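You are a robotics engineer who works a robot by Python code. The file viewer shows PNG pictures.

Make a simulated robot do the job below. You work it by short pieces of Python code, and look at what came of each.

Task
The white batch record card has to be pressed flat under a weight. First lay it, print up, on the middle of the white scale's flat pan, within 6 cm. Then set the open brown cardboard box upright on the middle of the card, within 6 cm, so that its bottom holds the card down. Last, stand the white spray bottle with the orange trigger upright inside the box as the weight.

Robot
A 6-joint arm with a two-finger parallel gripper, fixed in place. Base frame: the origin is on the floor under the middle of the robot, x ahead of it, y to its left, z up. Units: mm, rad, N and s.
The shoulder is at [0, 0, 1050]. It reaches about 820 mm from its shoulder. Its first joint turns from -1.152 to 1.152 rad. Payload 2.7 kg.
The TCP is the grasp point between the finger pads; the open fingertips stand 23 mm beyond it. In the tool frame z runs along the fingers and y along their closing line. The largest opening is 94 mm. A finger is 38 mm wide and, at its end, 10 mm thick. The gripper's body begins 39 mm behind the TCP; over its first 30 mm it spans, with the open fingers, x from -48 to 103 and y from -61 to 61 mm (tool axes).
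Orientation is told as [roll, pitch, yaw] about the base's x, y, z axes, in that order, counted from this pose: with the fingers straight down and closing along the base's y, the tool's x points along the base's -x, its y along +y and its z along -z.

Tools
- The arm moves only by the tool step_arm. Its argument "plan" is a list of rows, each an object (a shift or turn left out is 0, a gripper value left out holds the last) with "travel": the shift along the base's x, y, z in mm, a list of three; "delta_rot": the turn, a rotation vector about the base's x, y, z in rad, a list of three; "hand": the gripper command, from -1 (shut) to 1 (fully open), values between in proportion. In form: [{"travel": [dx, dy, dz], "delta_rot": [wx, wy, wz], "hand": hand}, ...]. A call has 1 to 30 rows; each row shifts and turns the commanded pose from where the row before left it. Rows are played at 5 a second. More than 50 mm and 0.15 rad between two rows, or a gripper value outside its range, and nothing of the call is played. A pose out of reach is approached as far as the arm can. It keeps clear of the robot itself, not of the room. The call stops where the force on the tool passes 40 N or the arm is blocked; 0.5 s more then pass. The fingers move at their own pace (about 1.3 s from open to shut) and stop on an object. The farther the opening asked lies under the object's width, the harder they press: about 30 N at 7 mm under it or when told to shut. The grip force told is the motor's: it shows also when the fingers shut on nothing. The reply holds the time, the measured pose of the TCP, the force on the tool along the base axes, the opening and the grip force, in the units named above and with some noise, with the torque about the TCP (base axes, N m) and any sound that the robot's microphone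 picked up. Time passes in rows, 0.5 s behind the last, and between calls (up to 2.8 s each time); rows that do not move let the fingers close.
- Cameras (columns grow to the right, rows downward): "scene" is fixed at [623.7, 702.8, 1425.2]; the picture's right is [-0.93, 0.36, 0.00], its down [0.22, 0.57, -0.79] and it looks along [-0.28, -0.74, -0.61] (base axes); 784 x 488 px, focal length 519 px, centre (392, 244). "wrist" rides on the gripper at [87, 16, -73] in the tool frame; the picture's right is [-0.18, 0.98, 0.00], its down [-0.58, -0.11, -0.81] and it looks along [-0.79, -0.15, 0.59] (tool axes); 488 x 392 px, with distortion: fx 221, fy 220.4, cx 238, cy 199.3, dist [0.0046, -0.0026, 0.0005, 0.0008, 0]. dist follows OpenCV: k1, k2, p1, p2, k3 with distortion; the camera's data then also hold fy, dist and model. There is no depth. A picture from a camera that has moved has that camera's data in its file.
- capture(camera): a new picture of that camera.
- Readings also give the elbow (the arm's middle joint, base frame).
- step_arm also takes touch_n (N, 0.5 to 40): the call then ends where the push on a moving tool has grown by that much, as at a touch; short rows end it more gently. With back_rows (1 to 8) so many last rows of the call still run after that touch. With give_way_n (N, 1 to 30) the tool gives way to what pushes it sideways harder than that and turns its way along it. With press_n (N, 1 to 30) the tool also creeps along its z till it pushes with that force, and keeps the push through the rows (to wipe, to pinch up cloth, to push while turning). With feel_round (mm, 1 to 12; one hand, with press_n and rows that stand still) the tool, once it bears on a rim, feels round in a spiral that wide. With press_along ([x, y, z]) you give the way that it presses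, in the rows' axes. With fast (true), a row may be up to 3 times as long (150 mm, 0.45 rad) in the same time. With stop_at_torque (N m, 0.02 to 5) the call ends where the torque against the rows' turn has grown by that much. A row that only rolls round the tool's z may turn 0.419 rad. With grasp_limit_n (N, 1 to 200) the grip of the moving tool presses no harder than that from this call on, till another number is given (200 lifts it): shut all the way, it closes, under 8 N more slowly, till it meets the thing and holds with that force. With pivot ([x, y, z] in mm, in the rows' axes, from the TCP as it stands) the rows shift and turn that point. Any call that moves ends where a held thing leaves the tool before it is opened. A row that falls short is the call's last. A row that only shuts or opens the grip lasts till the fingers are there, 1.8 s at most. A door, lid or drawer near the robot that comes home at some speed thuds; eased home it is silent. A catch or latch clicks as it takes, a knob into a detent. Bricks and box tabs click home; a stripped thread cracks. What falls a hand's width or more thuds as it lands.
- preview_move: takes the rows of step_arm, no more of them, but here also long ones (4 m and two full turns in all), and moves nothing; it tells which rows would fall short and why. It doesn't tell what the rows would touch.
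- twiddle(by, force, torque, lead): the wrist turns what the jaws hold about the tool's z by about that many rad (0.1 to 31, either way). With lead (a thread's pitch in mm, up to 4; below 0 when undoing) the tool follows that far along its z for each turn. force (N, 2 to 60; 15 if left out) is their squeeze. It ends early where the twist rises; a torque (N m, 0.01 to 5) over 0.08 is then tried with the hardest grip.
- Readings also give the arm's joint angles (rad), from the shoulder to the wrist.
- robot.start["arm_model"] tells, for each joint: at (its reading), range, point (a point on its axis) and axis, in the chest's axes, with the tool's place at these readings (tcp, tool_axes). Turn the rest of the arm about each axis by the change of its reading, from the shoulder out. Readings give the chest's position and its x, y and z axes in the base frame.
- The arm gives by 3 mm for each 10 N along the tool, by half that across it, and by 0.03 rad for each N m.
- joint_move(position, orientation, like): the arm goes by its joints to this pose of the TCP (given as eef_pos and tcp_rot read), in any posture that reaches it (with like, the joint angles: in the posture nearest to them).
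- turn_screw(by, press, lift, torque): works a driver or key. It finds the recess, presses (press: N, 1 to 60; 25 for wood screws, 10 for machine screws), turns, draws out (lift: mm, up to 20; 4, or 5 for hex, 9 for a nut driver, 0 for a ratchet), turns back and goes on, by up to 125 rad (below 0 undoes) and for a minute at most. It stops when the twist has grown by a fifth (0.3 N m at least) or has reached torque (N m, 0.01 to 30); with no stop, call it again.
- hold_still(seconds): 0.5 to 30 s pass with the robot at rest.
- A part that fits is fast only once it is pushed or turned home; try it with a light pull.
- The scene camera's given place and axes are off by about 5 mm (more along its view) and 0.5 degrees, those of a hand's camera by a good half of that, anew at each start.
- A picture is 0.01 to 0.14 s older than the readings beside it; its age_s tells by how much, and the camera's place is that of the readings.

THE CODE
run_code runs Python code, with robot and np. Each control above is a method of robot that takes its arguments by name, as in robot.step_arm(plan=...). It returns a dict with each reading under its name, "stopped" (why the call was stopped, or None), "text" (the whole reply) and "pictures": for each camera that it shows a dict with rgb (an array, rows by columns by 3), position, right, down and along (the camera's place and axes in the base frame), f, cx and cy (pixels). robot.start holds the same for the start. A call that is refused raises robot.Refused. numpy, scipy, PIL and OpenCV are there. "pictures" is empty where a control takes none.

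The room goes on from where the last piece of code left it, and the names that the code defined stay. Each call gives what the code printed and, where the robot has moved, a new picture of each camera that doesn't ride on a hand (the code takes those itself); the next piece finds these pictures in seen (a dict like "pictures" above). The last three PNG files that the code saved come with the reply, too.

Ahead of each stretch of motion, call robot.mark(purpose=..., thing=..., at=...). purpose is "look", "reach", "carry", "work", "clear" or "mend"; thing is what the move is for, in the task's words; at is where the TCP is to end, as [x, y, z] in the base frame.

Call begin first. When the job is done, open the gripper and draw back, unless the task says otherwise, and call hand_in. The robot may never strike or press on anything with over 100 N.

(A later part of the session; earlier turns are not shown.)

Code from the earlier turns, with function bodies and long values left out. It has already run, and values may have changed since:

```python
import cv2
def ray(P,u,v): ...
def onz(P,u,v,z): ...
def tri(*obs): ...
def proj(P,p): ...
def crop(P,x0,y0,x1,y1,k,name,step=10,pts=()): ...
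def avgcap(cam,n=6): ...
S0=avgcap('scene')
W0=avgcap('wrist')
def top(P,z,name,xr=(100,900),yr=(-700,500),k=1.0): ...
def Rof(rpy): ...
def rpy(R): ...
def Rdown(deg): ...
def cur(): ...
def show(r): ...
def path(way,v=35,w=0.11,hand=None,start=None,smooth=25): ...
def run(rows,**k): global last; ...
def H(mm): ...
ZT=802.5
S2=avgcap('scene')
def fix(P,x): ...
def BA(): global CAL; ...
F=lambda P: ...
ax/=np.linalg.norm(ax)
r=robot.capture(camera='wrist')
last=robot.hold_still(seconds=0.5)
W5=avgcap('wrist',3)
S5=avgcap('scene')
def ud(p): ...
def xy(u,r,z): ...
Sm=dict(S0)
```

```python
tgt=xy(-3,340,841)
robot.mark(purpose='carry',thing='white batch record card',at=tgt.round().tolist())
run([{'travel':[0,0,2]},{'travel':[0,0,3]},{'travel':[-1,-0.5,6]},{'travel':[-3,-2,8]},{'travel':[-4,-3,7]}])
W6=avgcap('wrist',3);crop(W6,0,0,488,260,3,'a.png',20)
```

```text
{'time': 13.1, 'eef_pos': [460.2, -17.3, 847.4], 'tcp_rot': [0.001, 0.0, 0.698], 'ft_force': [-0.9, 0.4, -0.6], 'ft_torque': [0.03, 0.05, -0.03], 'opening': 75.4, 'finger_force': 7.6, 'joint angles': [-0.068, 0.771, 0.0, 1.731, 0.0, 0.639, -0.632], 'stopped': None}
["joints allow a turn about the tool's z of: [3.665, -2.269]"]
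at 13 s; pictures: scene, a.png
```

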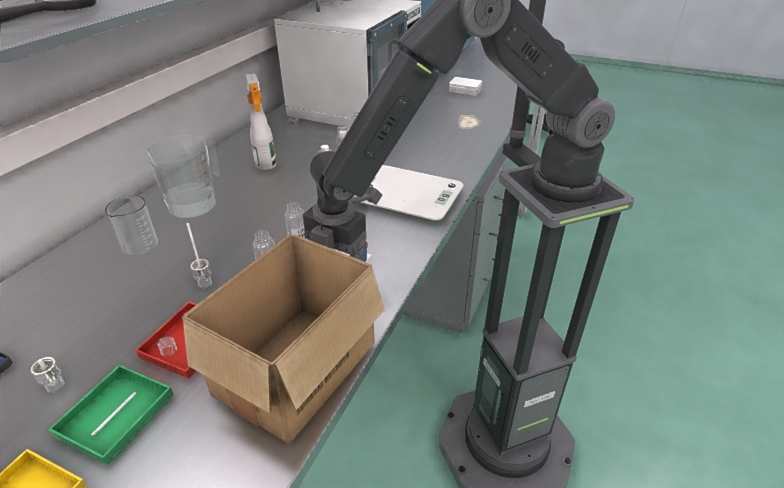

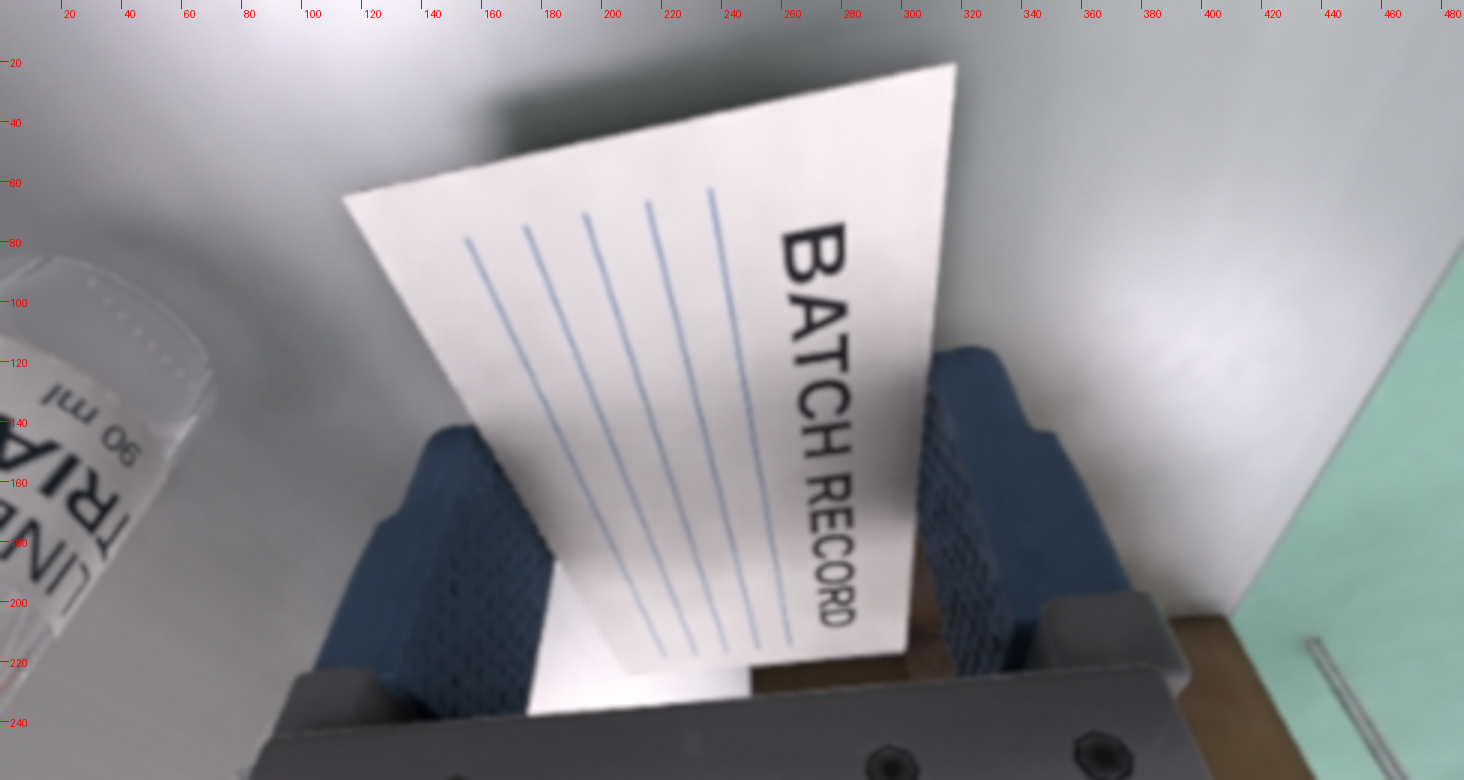

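```python
rows=path([(xy(220,338,866),Rdown(42)),(xy(40,340,866),Rdown(45)),(xy(-3,340,856),Rdown(45))],v=28)
print(len(rows),robot.preview_move(plan=rows)['text'])
run(rows)
W7=avgcap('wrist',3);crop(W7,0,0,488,392,3,'a.png',20)
```

```text
14 every row is in reach
{'time': 16.3, 'eef_pos': [235.9, -245.4, 856.2], 'tcp_rot': [0.0, -0.003, 0.784], 'ft_force': [0.0, 0.3, -0.7], 'ft_torque': [0.0, 0.01, -0.01], 'opening': 75.4, 'finger_force': 6.8, 'joint angles': [0.661, 0.532, 0.0, 2.211, 0.009, 0.398, -1.454], 'stopped': None}
["joints allow a turn about the tool's z of: [4.363, -1.571]"]
at 16 s; pictures: scene, a.png
```

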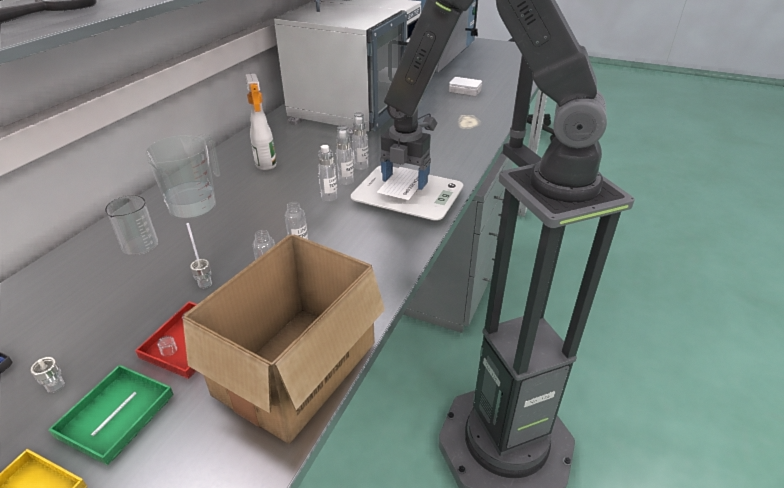

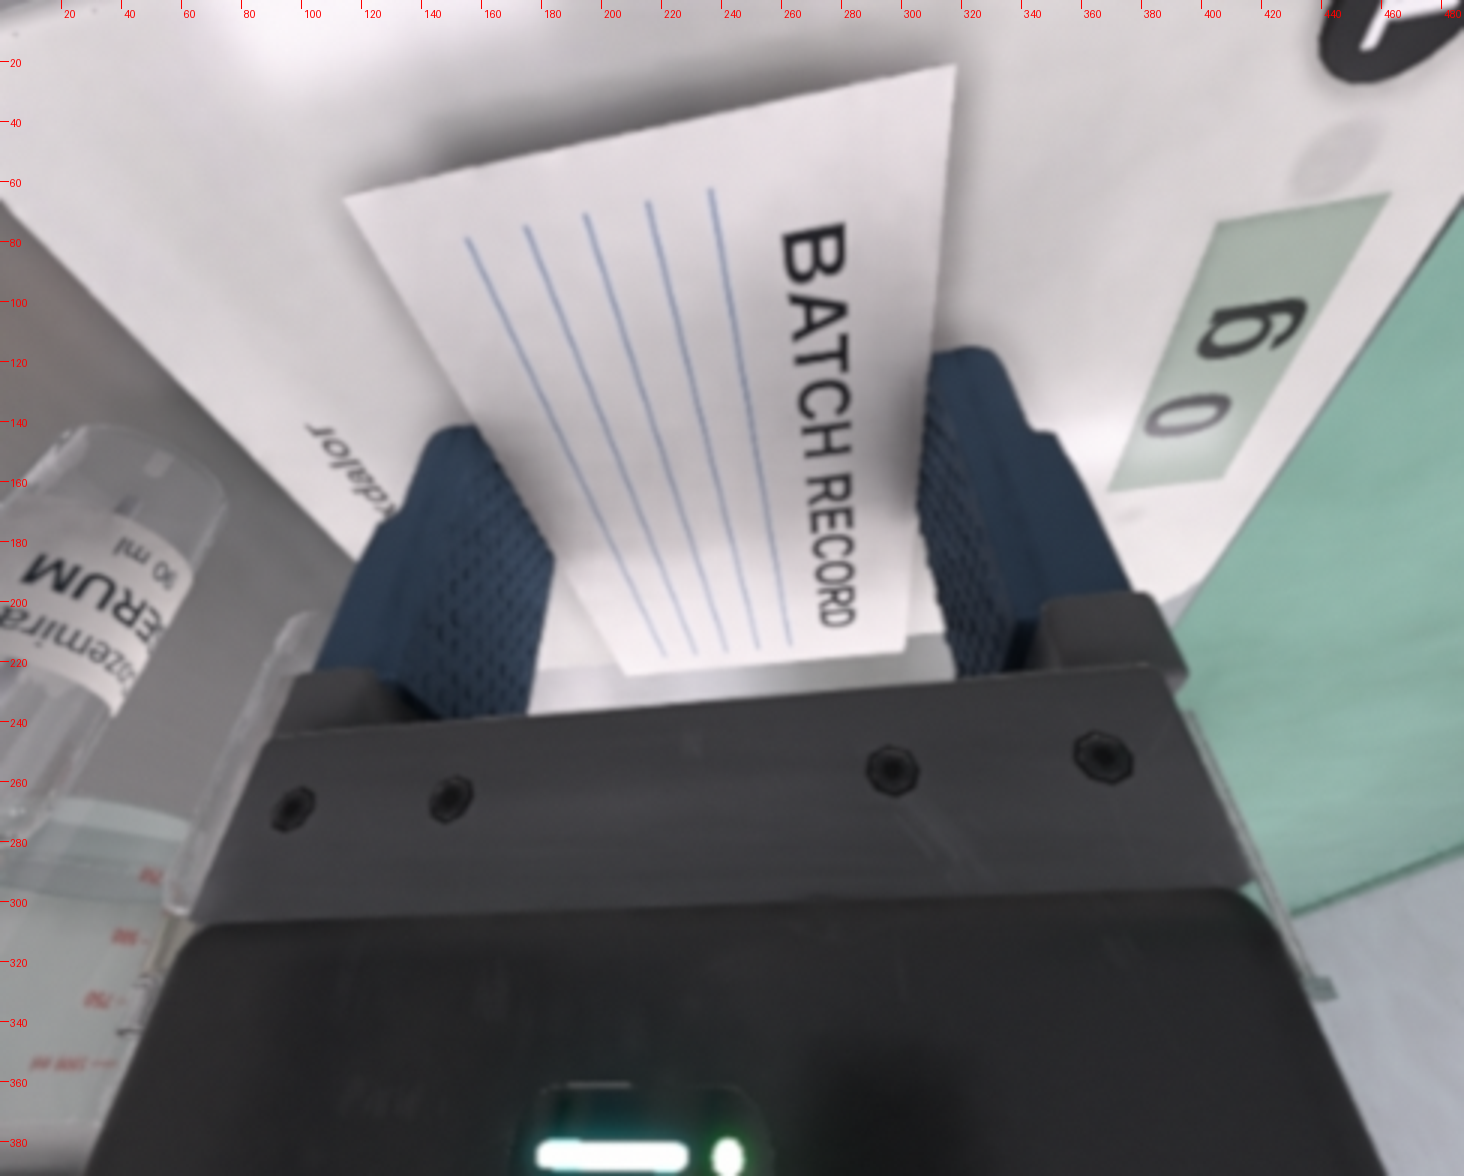

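```python
S7=avgcap('scene');p7,R7=cur()
for s_,w_ in[((433.3,202),(368.5,163.5)),((444,204.3),(407,158.5)),((452.3,191.2),(463,63)),((442.3,189),(404.5,73.5))]:
    q,e=tri((F(S7),*s_),(F(W7),*w_));print(q,ud(q),e)
print([ud(onz(F(W7),u,v,819)) for u,v in[(0,67),(117,185),(180,223),(312,210),(487,64),(400,192)]])
p,R=cur();d=xy(-1,338,0)-p;d[2]=0
run([{'travel':(d/2+[0,0,-4]).tolist()}]*2+[{'travel':[0,0,-1.5]}]*12,touch_n=2)
```

```text
[ 204.4 -160.8  819. ] [ 30.8 258.2 819. ] [0.9, 0.9]
[ 187.  -144.1  819.1] [ 30.3 234.1 819.1] [0.5, 0.5]
[ 145.8 -187.1  818.9] [-29.2 235.4 818.9] [0.9, 0.9]
[ 162.8 -203.6  818.9] [-28.8 259.1 818.9] [0.9, 0.9]
[array([-65.6, 438.4, 819. ]), array([ 20. , 438.7, 819. ]), array([ 84.5, 414.7, 819. ]), array([ 84.2, 289.7, 819. ]), array([-27. , 223.5, 819. ]), array([ 69.6, 223.2, 819. ])]
{'time': 18.6, 'eef_pos': [238.2, -238.0, 840.7], 'tcp_rot': [-0.001, -0.002, 0.785], 'ft_force': [-0.1, 1.7, 0.5], 'ft_torque': [-0.02, 0.01, -0.03], 'opening': 75.4, 'finger_force': 7.9, 'joint angles': [0.641, 0.571, 0.0, 2.218, 0.005, 0.351, -1.429], 'stopped': "stopped in row 9: the force on the tool changed by as much as was asked; the commanded pose now lies on the row's line, as far along as the tool got"}
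["joints allow a turn about the tool's z of: [4.363, -1.571]", "stopped in row 9: the force on the tool changed by as much as was asked; the commanded pose now lies on the row's line, as far along as the tool got"]
at 19 s; pictures: scene
```

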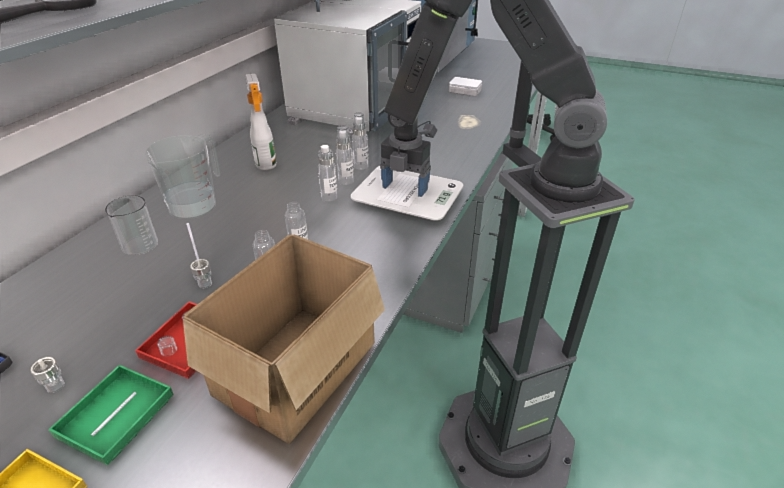

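```python
S8=avgcap('scene')
print('box region change',np.abs(S8['rgb'].astype(float)-S0['rgb'])[230:450,175:370].mean())
BX=[onz(F(S0),u,v,959.5) for u,v in[(369.5,265),(291,235),(184,316.5),(271,363)]]
print(BX,[np.linalg.norm(BX[i]-BX[i-1]) for i in range(4)],np.degrees(np.arctan2(*(BX[3]-BX[0]+BX[2]-BX[1])[1::-1])))
print([onz(F(S0),u,v,ZT) for u,v in[(374,341.5),(210,394.5),(288,443)]])
Rb=Rdown(38);mid=(BX[0]+BX[3])/2;gb=mid+Rb[:,1]*3;gb[2]=945;print(gb)
p,R=cur()
robot.mark(purpose='clear',thing='white batch record card',at=(p+[0,0,30]).round().tolist())
run([{'hand':H(90)},{'travel':[0,0,4]},{'travel':[0,0,10]},{'travel':[1,1,18]}],grasp_limit_n=200)
robot.mark(purpose='reach',thing='open brown cardboard box',at=gb.round().tolist())
rows=path([(xy(70,322,945),Rdown(44)),(xy(300,270,1012),Rdown(41)),(gb+[0,0,62],Rb)],v=40)
rows[5]['hand']=H(62)
print(len(rows),robot.preview_move(plan=rows)['text'])
run(rows)
W9=avgcap('wrist',3);crop(W9,0,0,488,392,3,'a.png',20,BX+[mid])
```

```text
box region change 0.9861149961149961
[array([454.6, 157.5, 959.5]), array([543.6,  45.6, 959.5]), array([706.3, 170.1, 959.5]), array([616.9, 284.6, 959.5])] [np.float64(206.1090892264492), np.float64(142.92097029555725), np.float64(204.96633256464486), np.float64(145.2247929218806)] 37.752936416976674
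[array([453. , 159.3, 802.5]), array([707.6, 170.6, 802.5]), array([617.9, 287.4, 802.5])]
[533.9 223.4 945. ]
{'time': 20.3, 'eef_pos': [239.4, -237.5, 872.8], 'tcp_rot': [-0.001, -0.002, 0.785], 'ft_force': [-0.1, 0.4, 0.3], 'ft_torque': [0.03, -0.02, -0.01], 'opening': 89.7, 'finger_force': 0.0, 'joint angles': [0.635, 0.473, 0.0, 2.227, 0.003, 0.442, -1.422], 'stopped': None}
["joints allow a turn about the tool's z of: [4.363, -1.571]"]
17 every row is in reach
{'time': 24.1, 'eef_pos': [533.5, 224.8, 1007.3], 'tcp_rot': [0.0, 0.005, 0.663], 'ft_force': [-0.2, -0.3, -0.7], 'ft_torque': [-0.01, -0.01, -0.01], 'opening': 62.5, 'finger_force': 0.0, 'joint angles': [-0.483, 0.864, 0.0, 0.974, -0.002, 1.309, -0.178], 'stopped': None}
["joints allow a turn about the tool's z of: [3.142, -2.793]"]
at 24 s; pictures: scene, a.png
```

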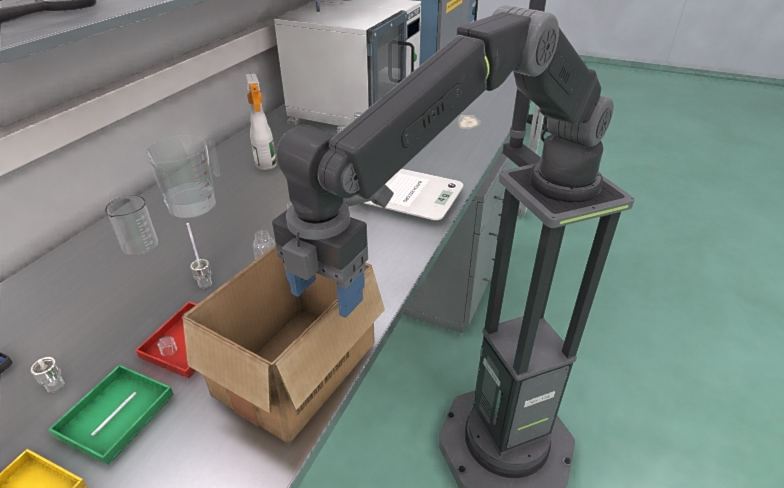

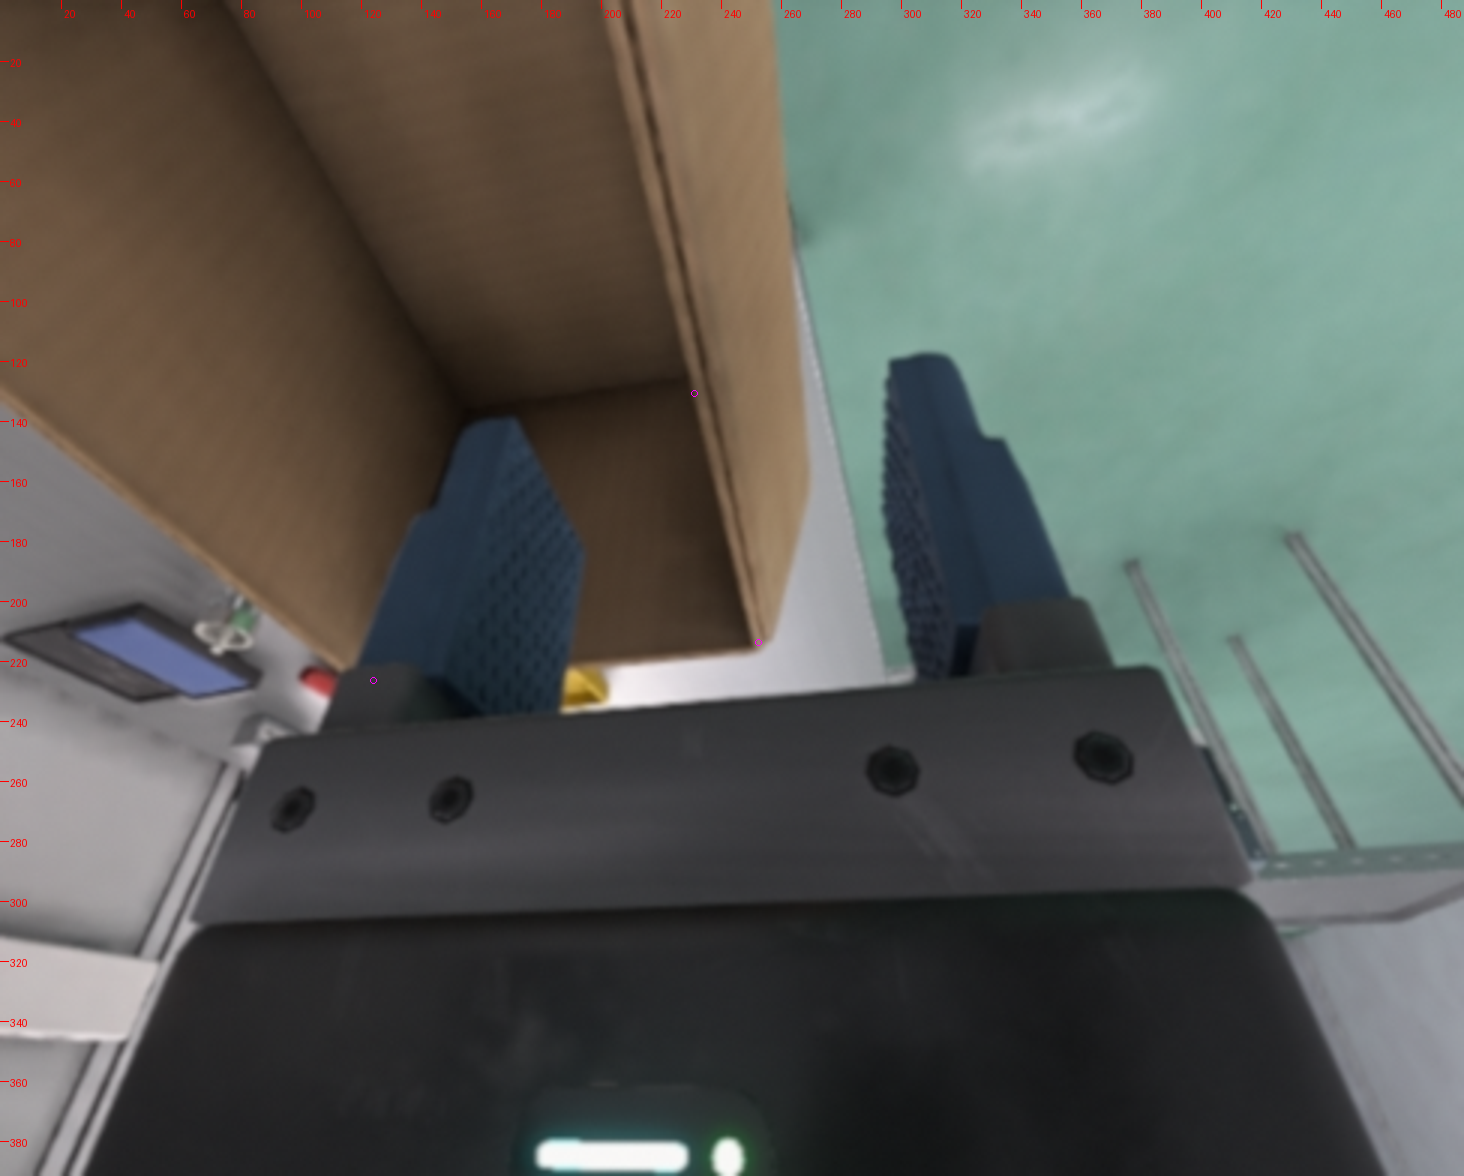

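```python
S9=avgcap('scene')
for u,v in[(200,0),(226,125),(249.5,214),(207,0),(212,0)]: print(Rb.T@(onz(F(W9),u,v,959.5)-gb))
for u,v in[(257,0),(269.5,160)]: print('flap',Rb.T@(onz(F(W9),u,v,887)-gb))
rows=path([(gb+Rb[:,1]*1.5,Rdown(37.8))],v=25,hand=H(44))
run(rows+[{'hand':-1},{},{}])
W10=avgcap('wrist',3);crop(W10,0,0,488,260,3,'a.png',20);crop(S9,340,150,480,240,8,'b.png')
```

```text
[ 63.6  -3.5 -14.5]
[  3.2  -6.3 -14.5]
[-104.6   -6.4  -14.5]
[ 63.1  -0.7 -14.5]
[ 62.7   1.4 -14.5]
flap [43.2 21.4 58. ]
flap [-104.   20.   58.]
{'time': 26.7, 'eef_pos': [533.0, 223.8, 944.0], 'tcp_rot': [0.008, -0.005, 0.664], 'ft_force': [-0.2, -0.3, 0.4], 'ft_torque': [0.12, 0.08, 0.02], 'opening': 15.9, 'finger_force': 30.4, 'joint angles': [-0.478, 0.923, 0.0, 1.063, 0.009, 1.154, -0.188], 'stopped': None}
['mean force: [-0.21, 0.28, 0.08]', "joints allow a turn about the tool's z of: [3.142, -2.793]"]
at 27 s; pictures: scene, a.png, b.png
```

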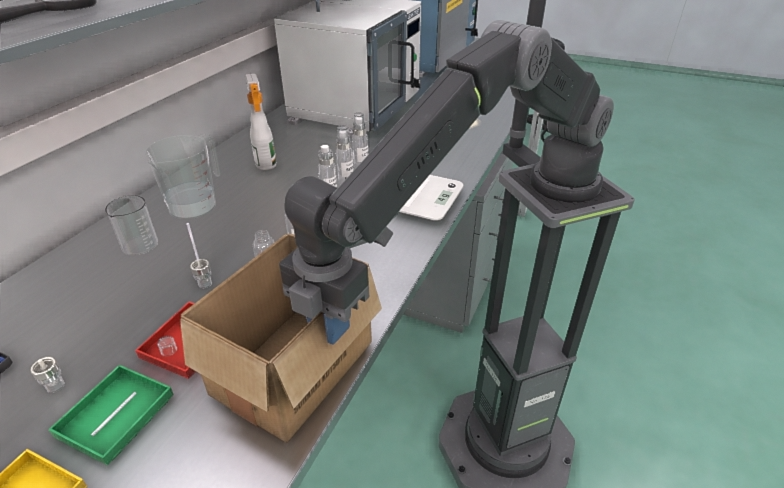

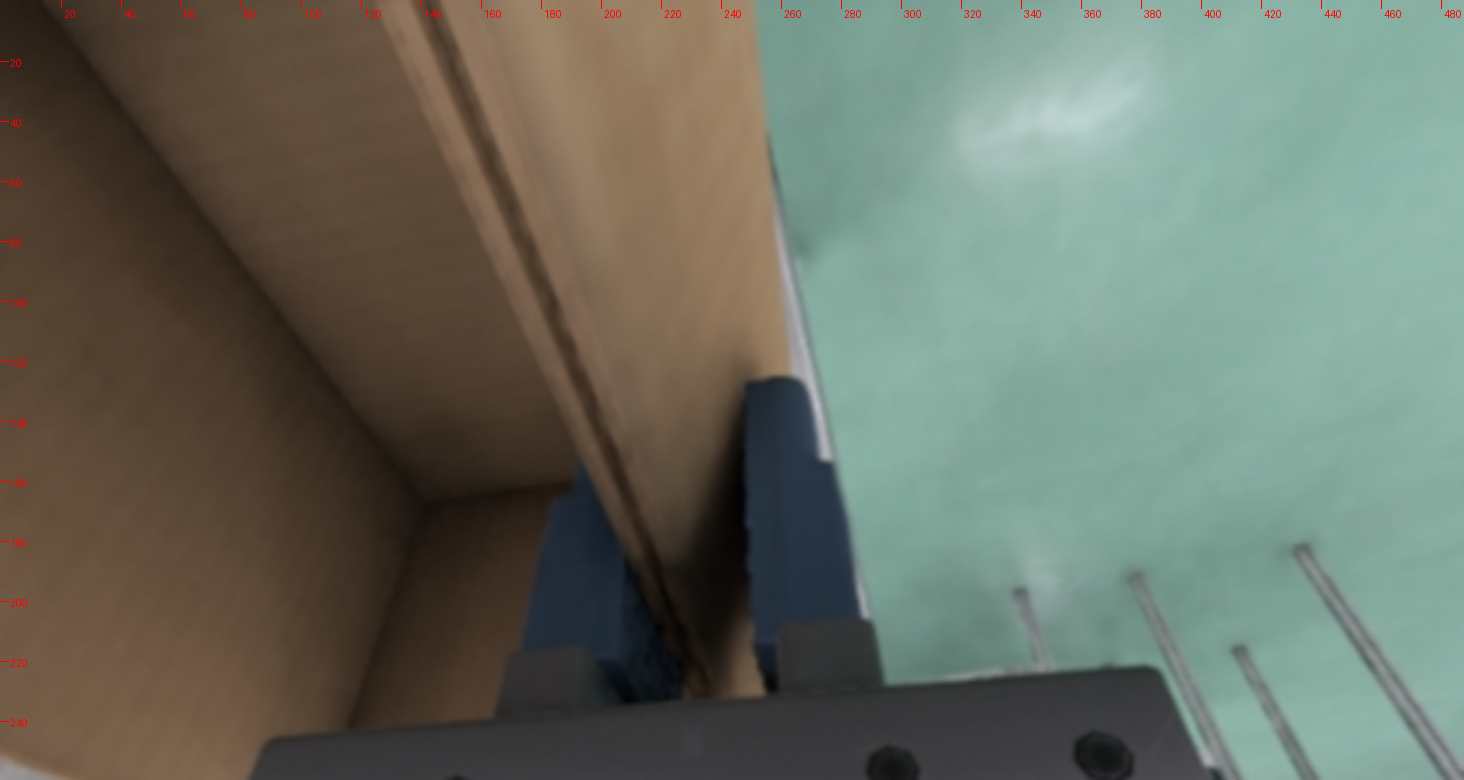

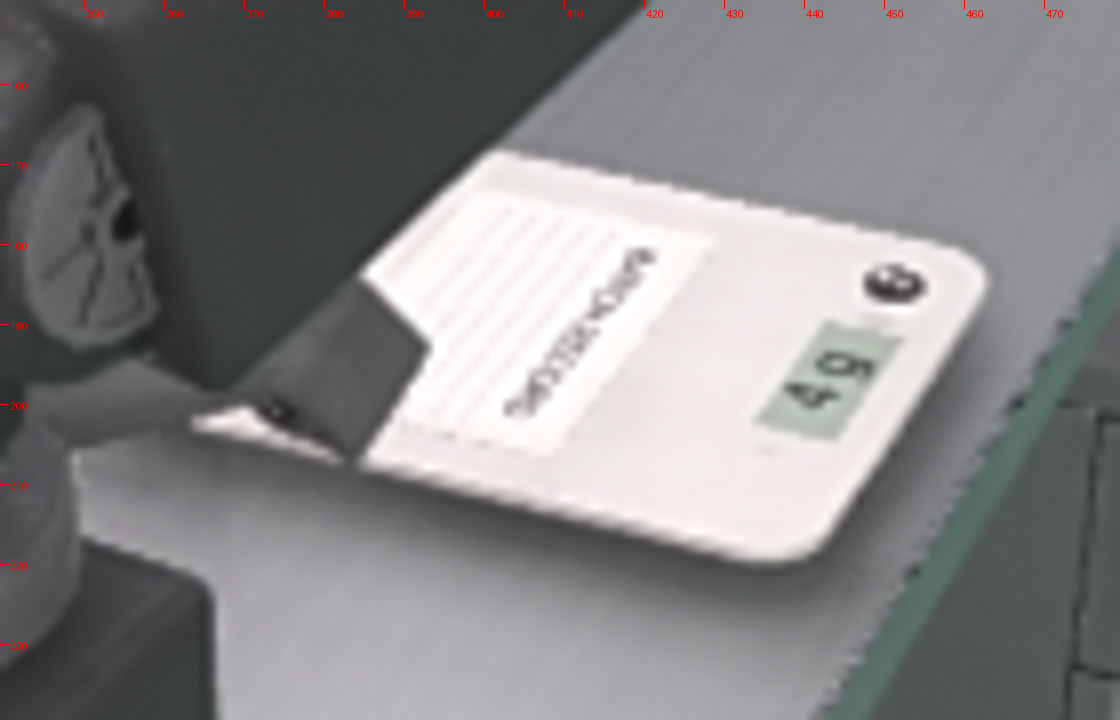

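```python
print('card',[ud(onz(F(S9),u,v,819)) for u,v in[(428.5,179),(407.5,206)]])
pg,Rgb=cur()
tb=xy(3,264,961)
robot.mark(purpose='carry',thing='open brown cardboard box',at=tb.round().tolist())
rows=path([(pg+[0,0,22],None),(xy(490,222,998),Rdown(40))],v=16)
run(rows+[{},{}])
W11=avgcap('wrist',3);S11=avgcap('scene');p11,R11=cur();crop(W11,0,0,488,260,3,'a.png',20);crop(S11,180,180,420,430,4,'b.png')
```

```text
card [array([-57.4, 304.3, 819. ]), array([ 68.6, 304. , 819. ])]
{'time': 28.7, 'eef_pos': [502.9, 190.7, 998.9], 'tcp_rot': [-0.005, 0.0, 0.694], 'ft_force': [-0.7, -0.7, -1.5], 'ft_torque': [0.07, 0.05, -0.01], 'opening': 15.6, 'finger_force': 29.8, 'joint angles': [-0.454, 0.717, 0.0, 1.267, -0.005, 1.159, -0.241], 'stopped': None}
['mean force: [0.03, -0.17, -1.11]', "joints allow a turn about the tool's z of: [3.142, -2.618]"]
at 29 s; pictures: scene, a.png, b.png
```

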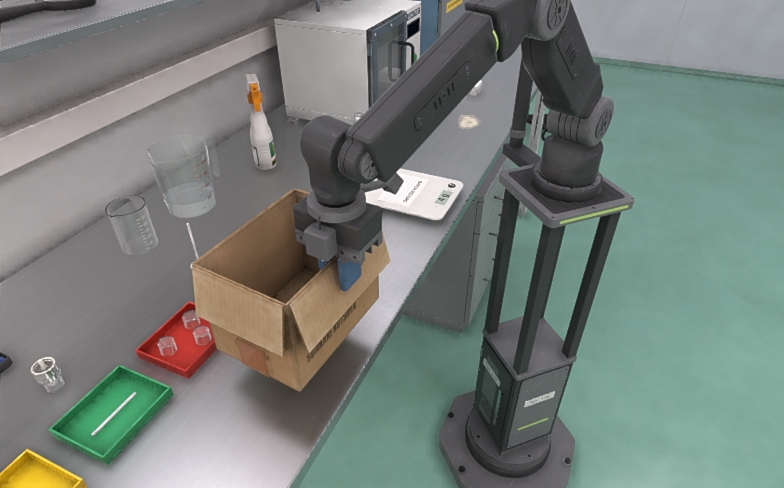

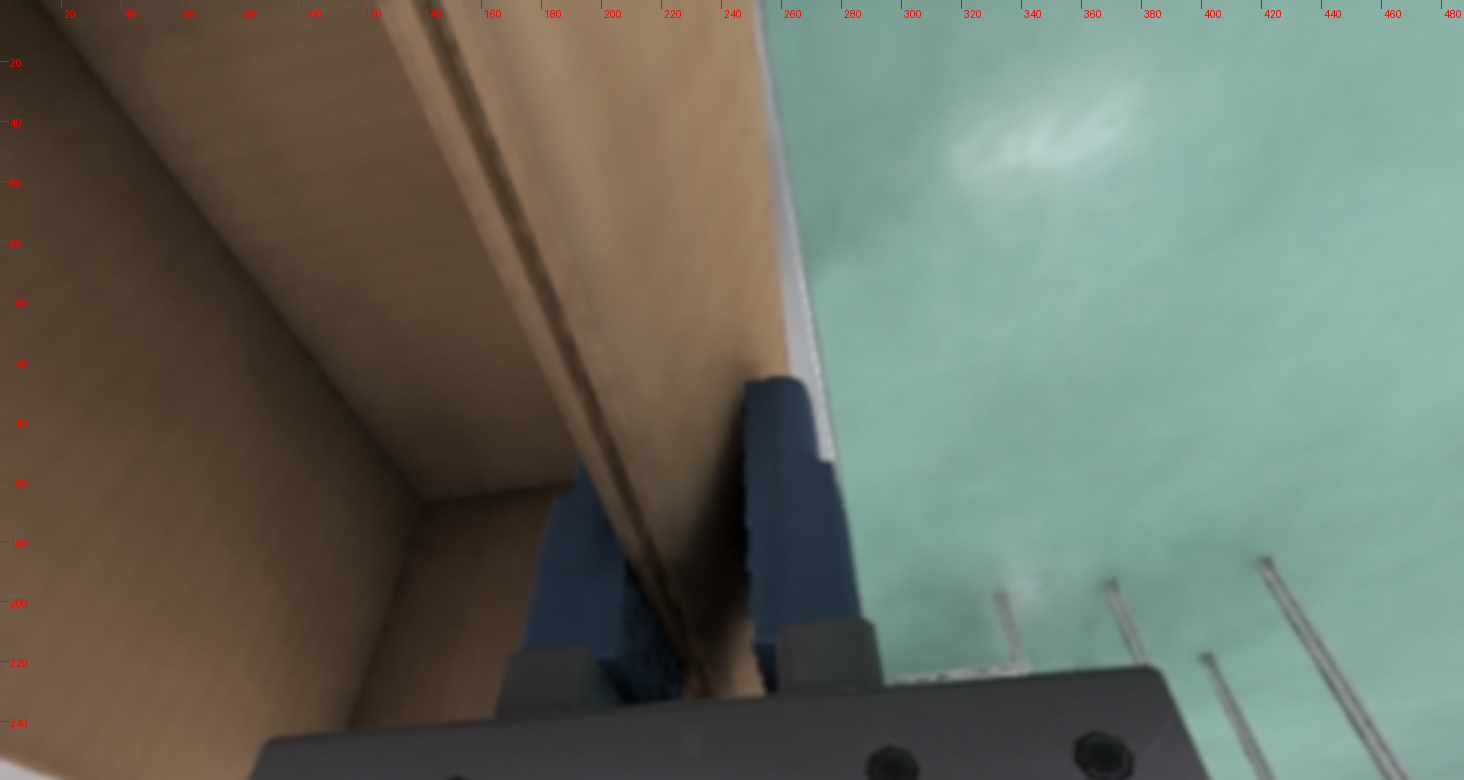

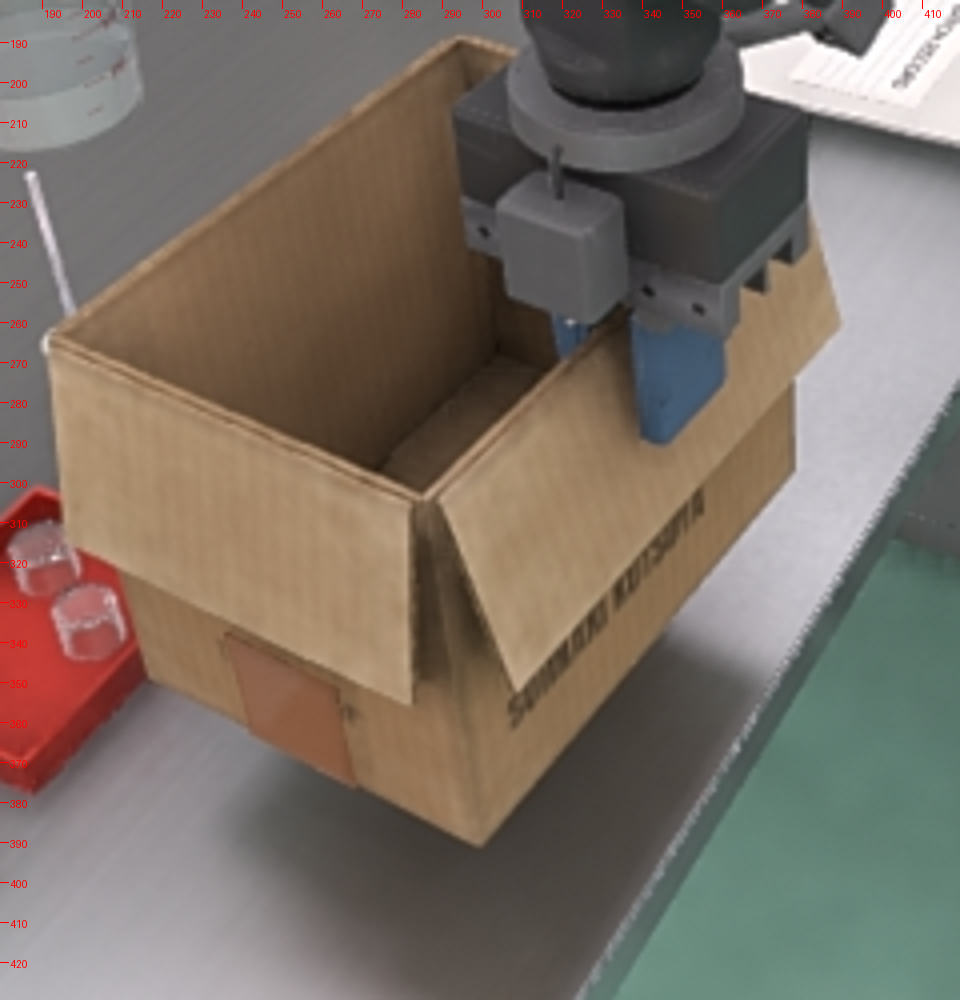

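```python
rows=path([(xy(250,238,1000),Rdown(43)),(xy(25,261,995),Rdown(45)),(xy(4,262,970),Rdown(45))],v=32)
print(len(rows),robot.preview_move(plan=rows)['text'])
run(rows)
S12=avgcap('scene');p12,R12=cur()
loc=[R11.T@(onz(F(S11),u,v,1014.4)-p11) for u,v in[(294,188.5),(191.5,264),(285,305)]];print(loc)
box_t=[np.array([x,y,z]) for x in(-103,103) for y in(-6,-150) for z in(-15.5,142)]
crop(S12,300,70,500,240,6,'b.png',10,[p12+R12@q for q in box_t])
W12=avgcap('wrist',3);crop(W12,0,0,488,260,3,'a.png',20)
```

```text
18 every row is in reach
{'time': 32.8, 'eef_pos': [188.2, -184.0, 970.2], 'tcp_rot': [0.003, 0.001, 0.784], 'ft_force': [0.4, 0.5, -0.8], 'ft_torque': [0.05, 0.08, 0.01], 'opening': 15.6, 'finger_force': 29.8, 'joint angles': [0.588, 0.016, 0.0, 2.428, 0.0, 0.7, -1.372], 'stopped': None}
["joints allow a turn about the tool's z of: [4.363, -1.571]"]
[array([ 103.7, -156.7,  -14.7]), array([-105.2, -154.9,  -14.7]), array([-106.2,   -4.9,  -15.5])]
at 33 s; pictures: scene, b.png, a.png
```

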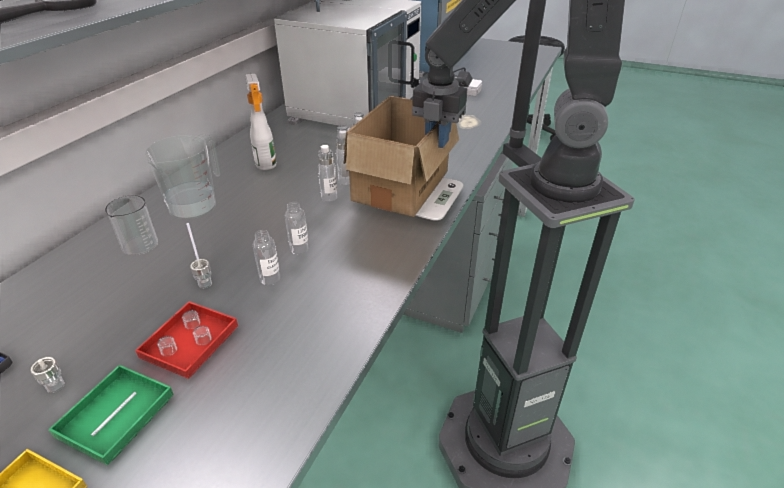

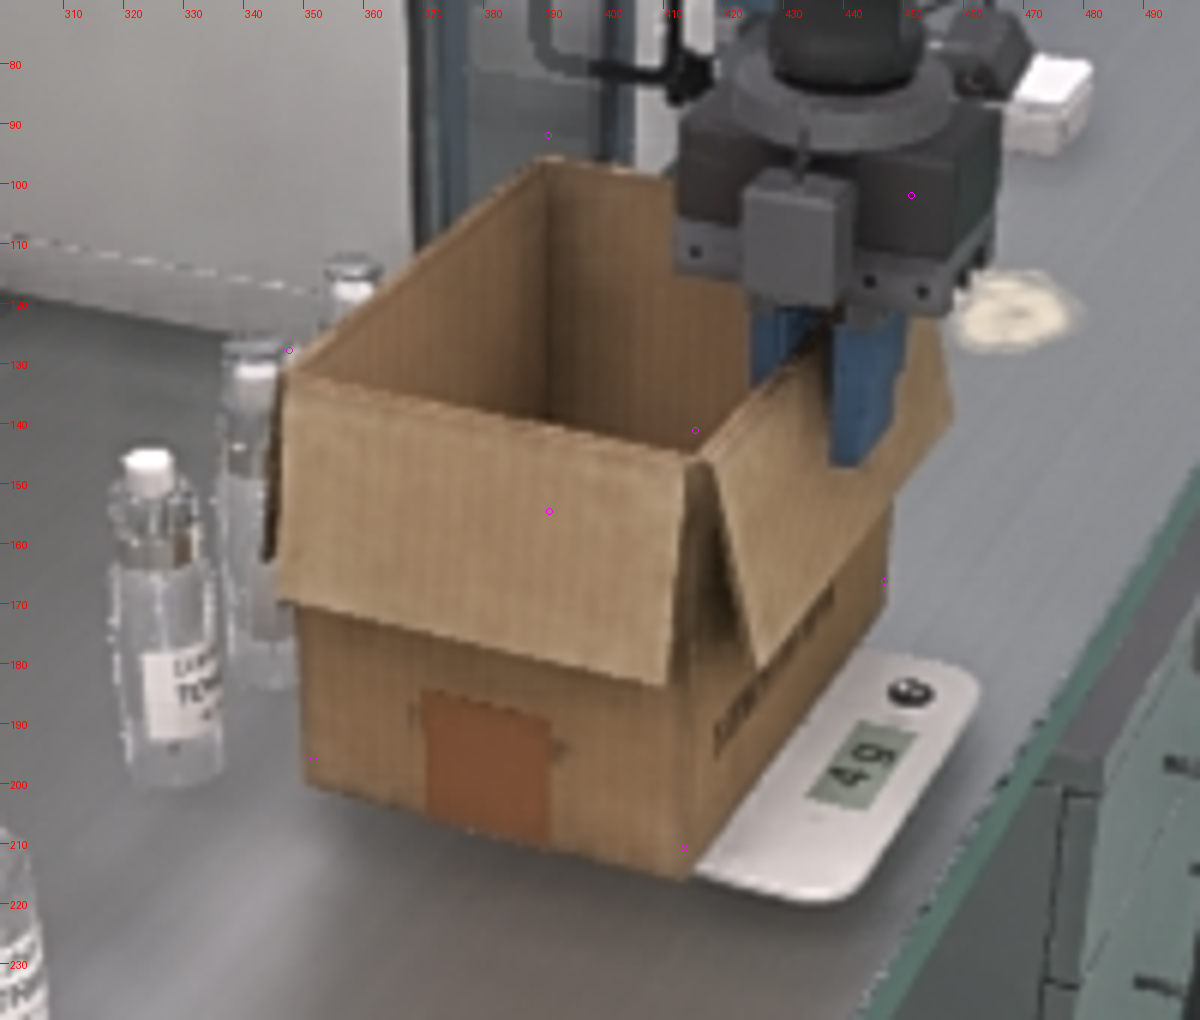

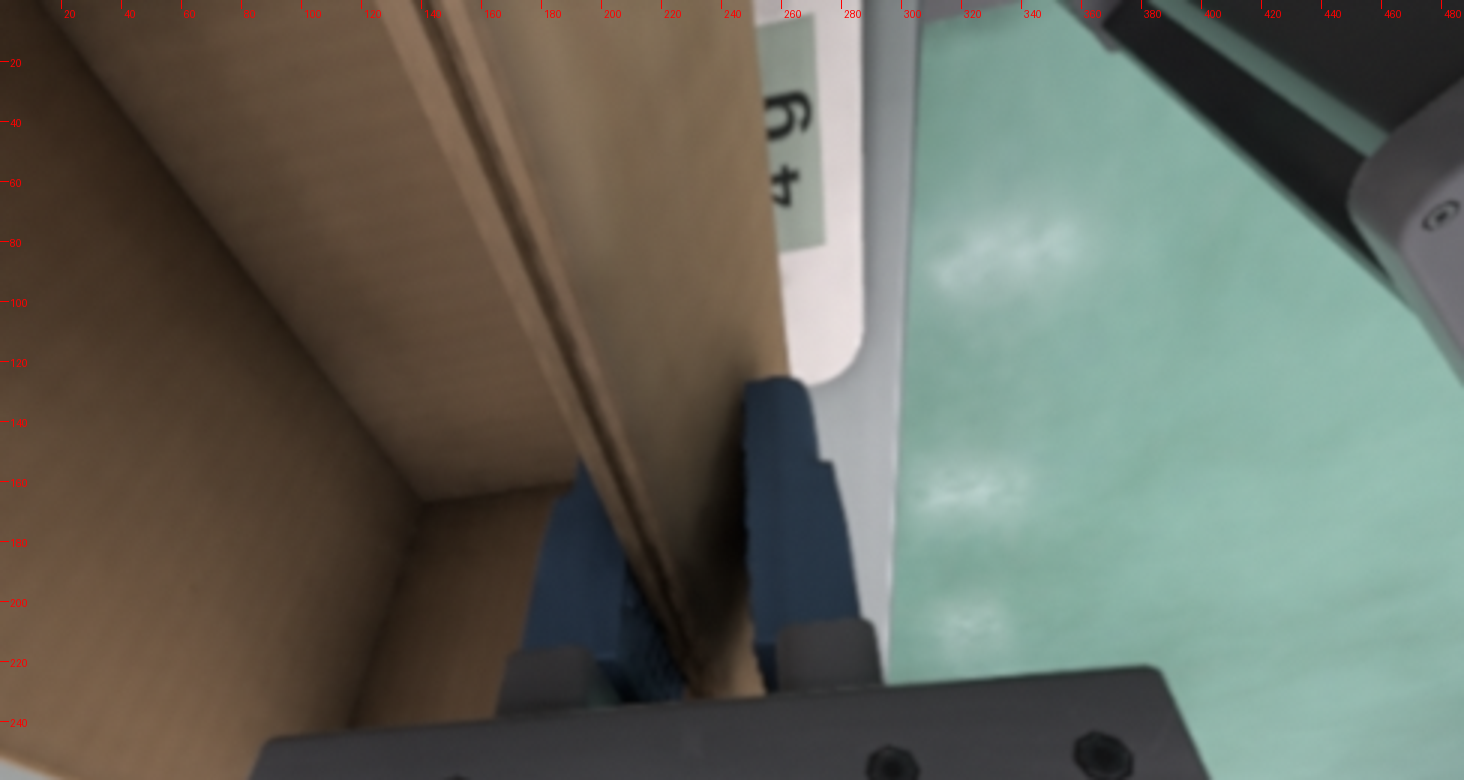

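```python
run([{'travel':[0,0,-1.5]}]*12,touch_n=2.5)
S13=avgcap('scene',10);p13,R13=cur()
crop(F(S13),300,70,500,240,6,'b.png',10,[p13+R13@q for q in box_t])
Sb=dict(S13);Sb['rgb']=np.mean([s['rgb'] for s in(S0,S2,S5,S7,S8,S9,S12,S13)],0).round().astype('u1')
crop(Sb,235,65,290,180,11,'a.png',5)
def ony(P,u,v,y):
    o,d=ray(P,u,v);return o+d*(y-o[1])/d[1]
fr=onz(F(S0),265.3,169.2,ZT);print('front',fr,onz(F(S0),254.5,164,ZT+5),onz(F(S0),276.3,162.5,ZT+5))
for yc in(fr[1]-30,fr[1]-40):
    print(yc)
    for n,u,v,dy in[('collarL',247,98,0),('collarR',261.7,97,0),('nozzle',254,88.3,45),('headfront',252.7,81.7,30),('headback',250.3,73.5,-30),('trig',257,111,45),('neck',257,107,0),('hl',246,78,0),('hr',257,78,0)]:print(n,ony(F(S0),u,v,yc+dy))
```

```text
{'time': 34.4, 'eef_pos': [189.8, -184.2, 964.5], 'tcp_rot': [0.003, 0.0, 0.783], 'ft_force': [0.4, 0.2, -0.3], 'ft_torque': [0.09, 0.05, -0.04], 'opening': 15.6, 'finger_force': 30.2, 'joint angles': [0.588, 0.03, 0.0, 2.438, 0.002, 0.675, -1.372], 'stopped': "stopped in row 6: the force on the tool changed by as much as was asked; the commanded pose now lies on the row's line, as far along as the tool got"}
["joints allow a turn about the tool's z of: [4.363, -1.571]", "stopped in row 6: the force on the tool changed by as much as was asked; the commanded pose now lies on the row's line, as far along as the tool got"]
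front [ 518.7 -472.5  802.5] [ 540.1 -499.7  807.5] [ 487.8 -487.7  807.5]
-502.5007711760602
collarL [ 529.3 -502.5  975.1]
collarR [ 495.9 -502.5  972.7]
nozzle [ 514.2 -457.5 1011.5]
headfront [ 513.2 -472.5 1021.1]
headback [ 509.8 -532.5 1020. ]
trig [ 516.1 -457.5  959.1]
neck [ 510.4 -502.5  950.6]
hl [ 523.7 -502.5 1021. ]
hr [ 499.5 -502.5 1017.9]
-512.5007711760602
collarL [ 528.5 -512.5  971.4]
collarR [ 494.9 -512.5  969. ]
nozzle [ 513.3 -467.5 1007.9]
headfront [ 512.2 -482.5 1017.7]
headback [ 508.9 -542.5 1016.7]
trig [ 515.2 -467.5  955. ]
neck [ 509.4 -512.5  946.6]
hl [ 522.8 -512.5 1017.7]
hr [ 498.5 -512.5 1014.5]
at 34 s; pictures: scene, b.png, a.png
```

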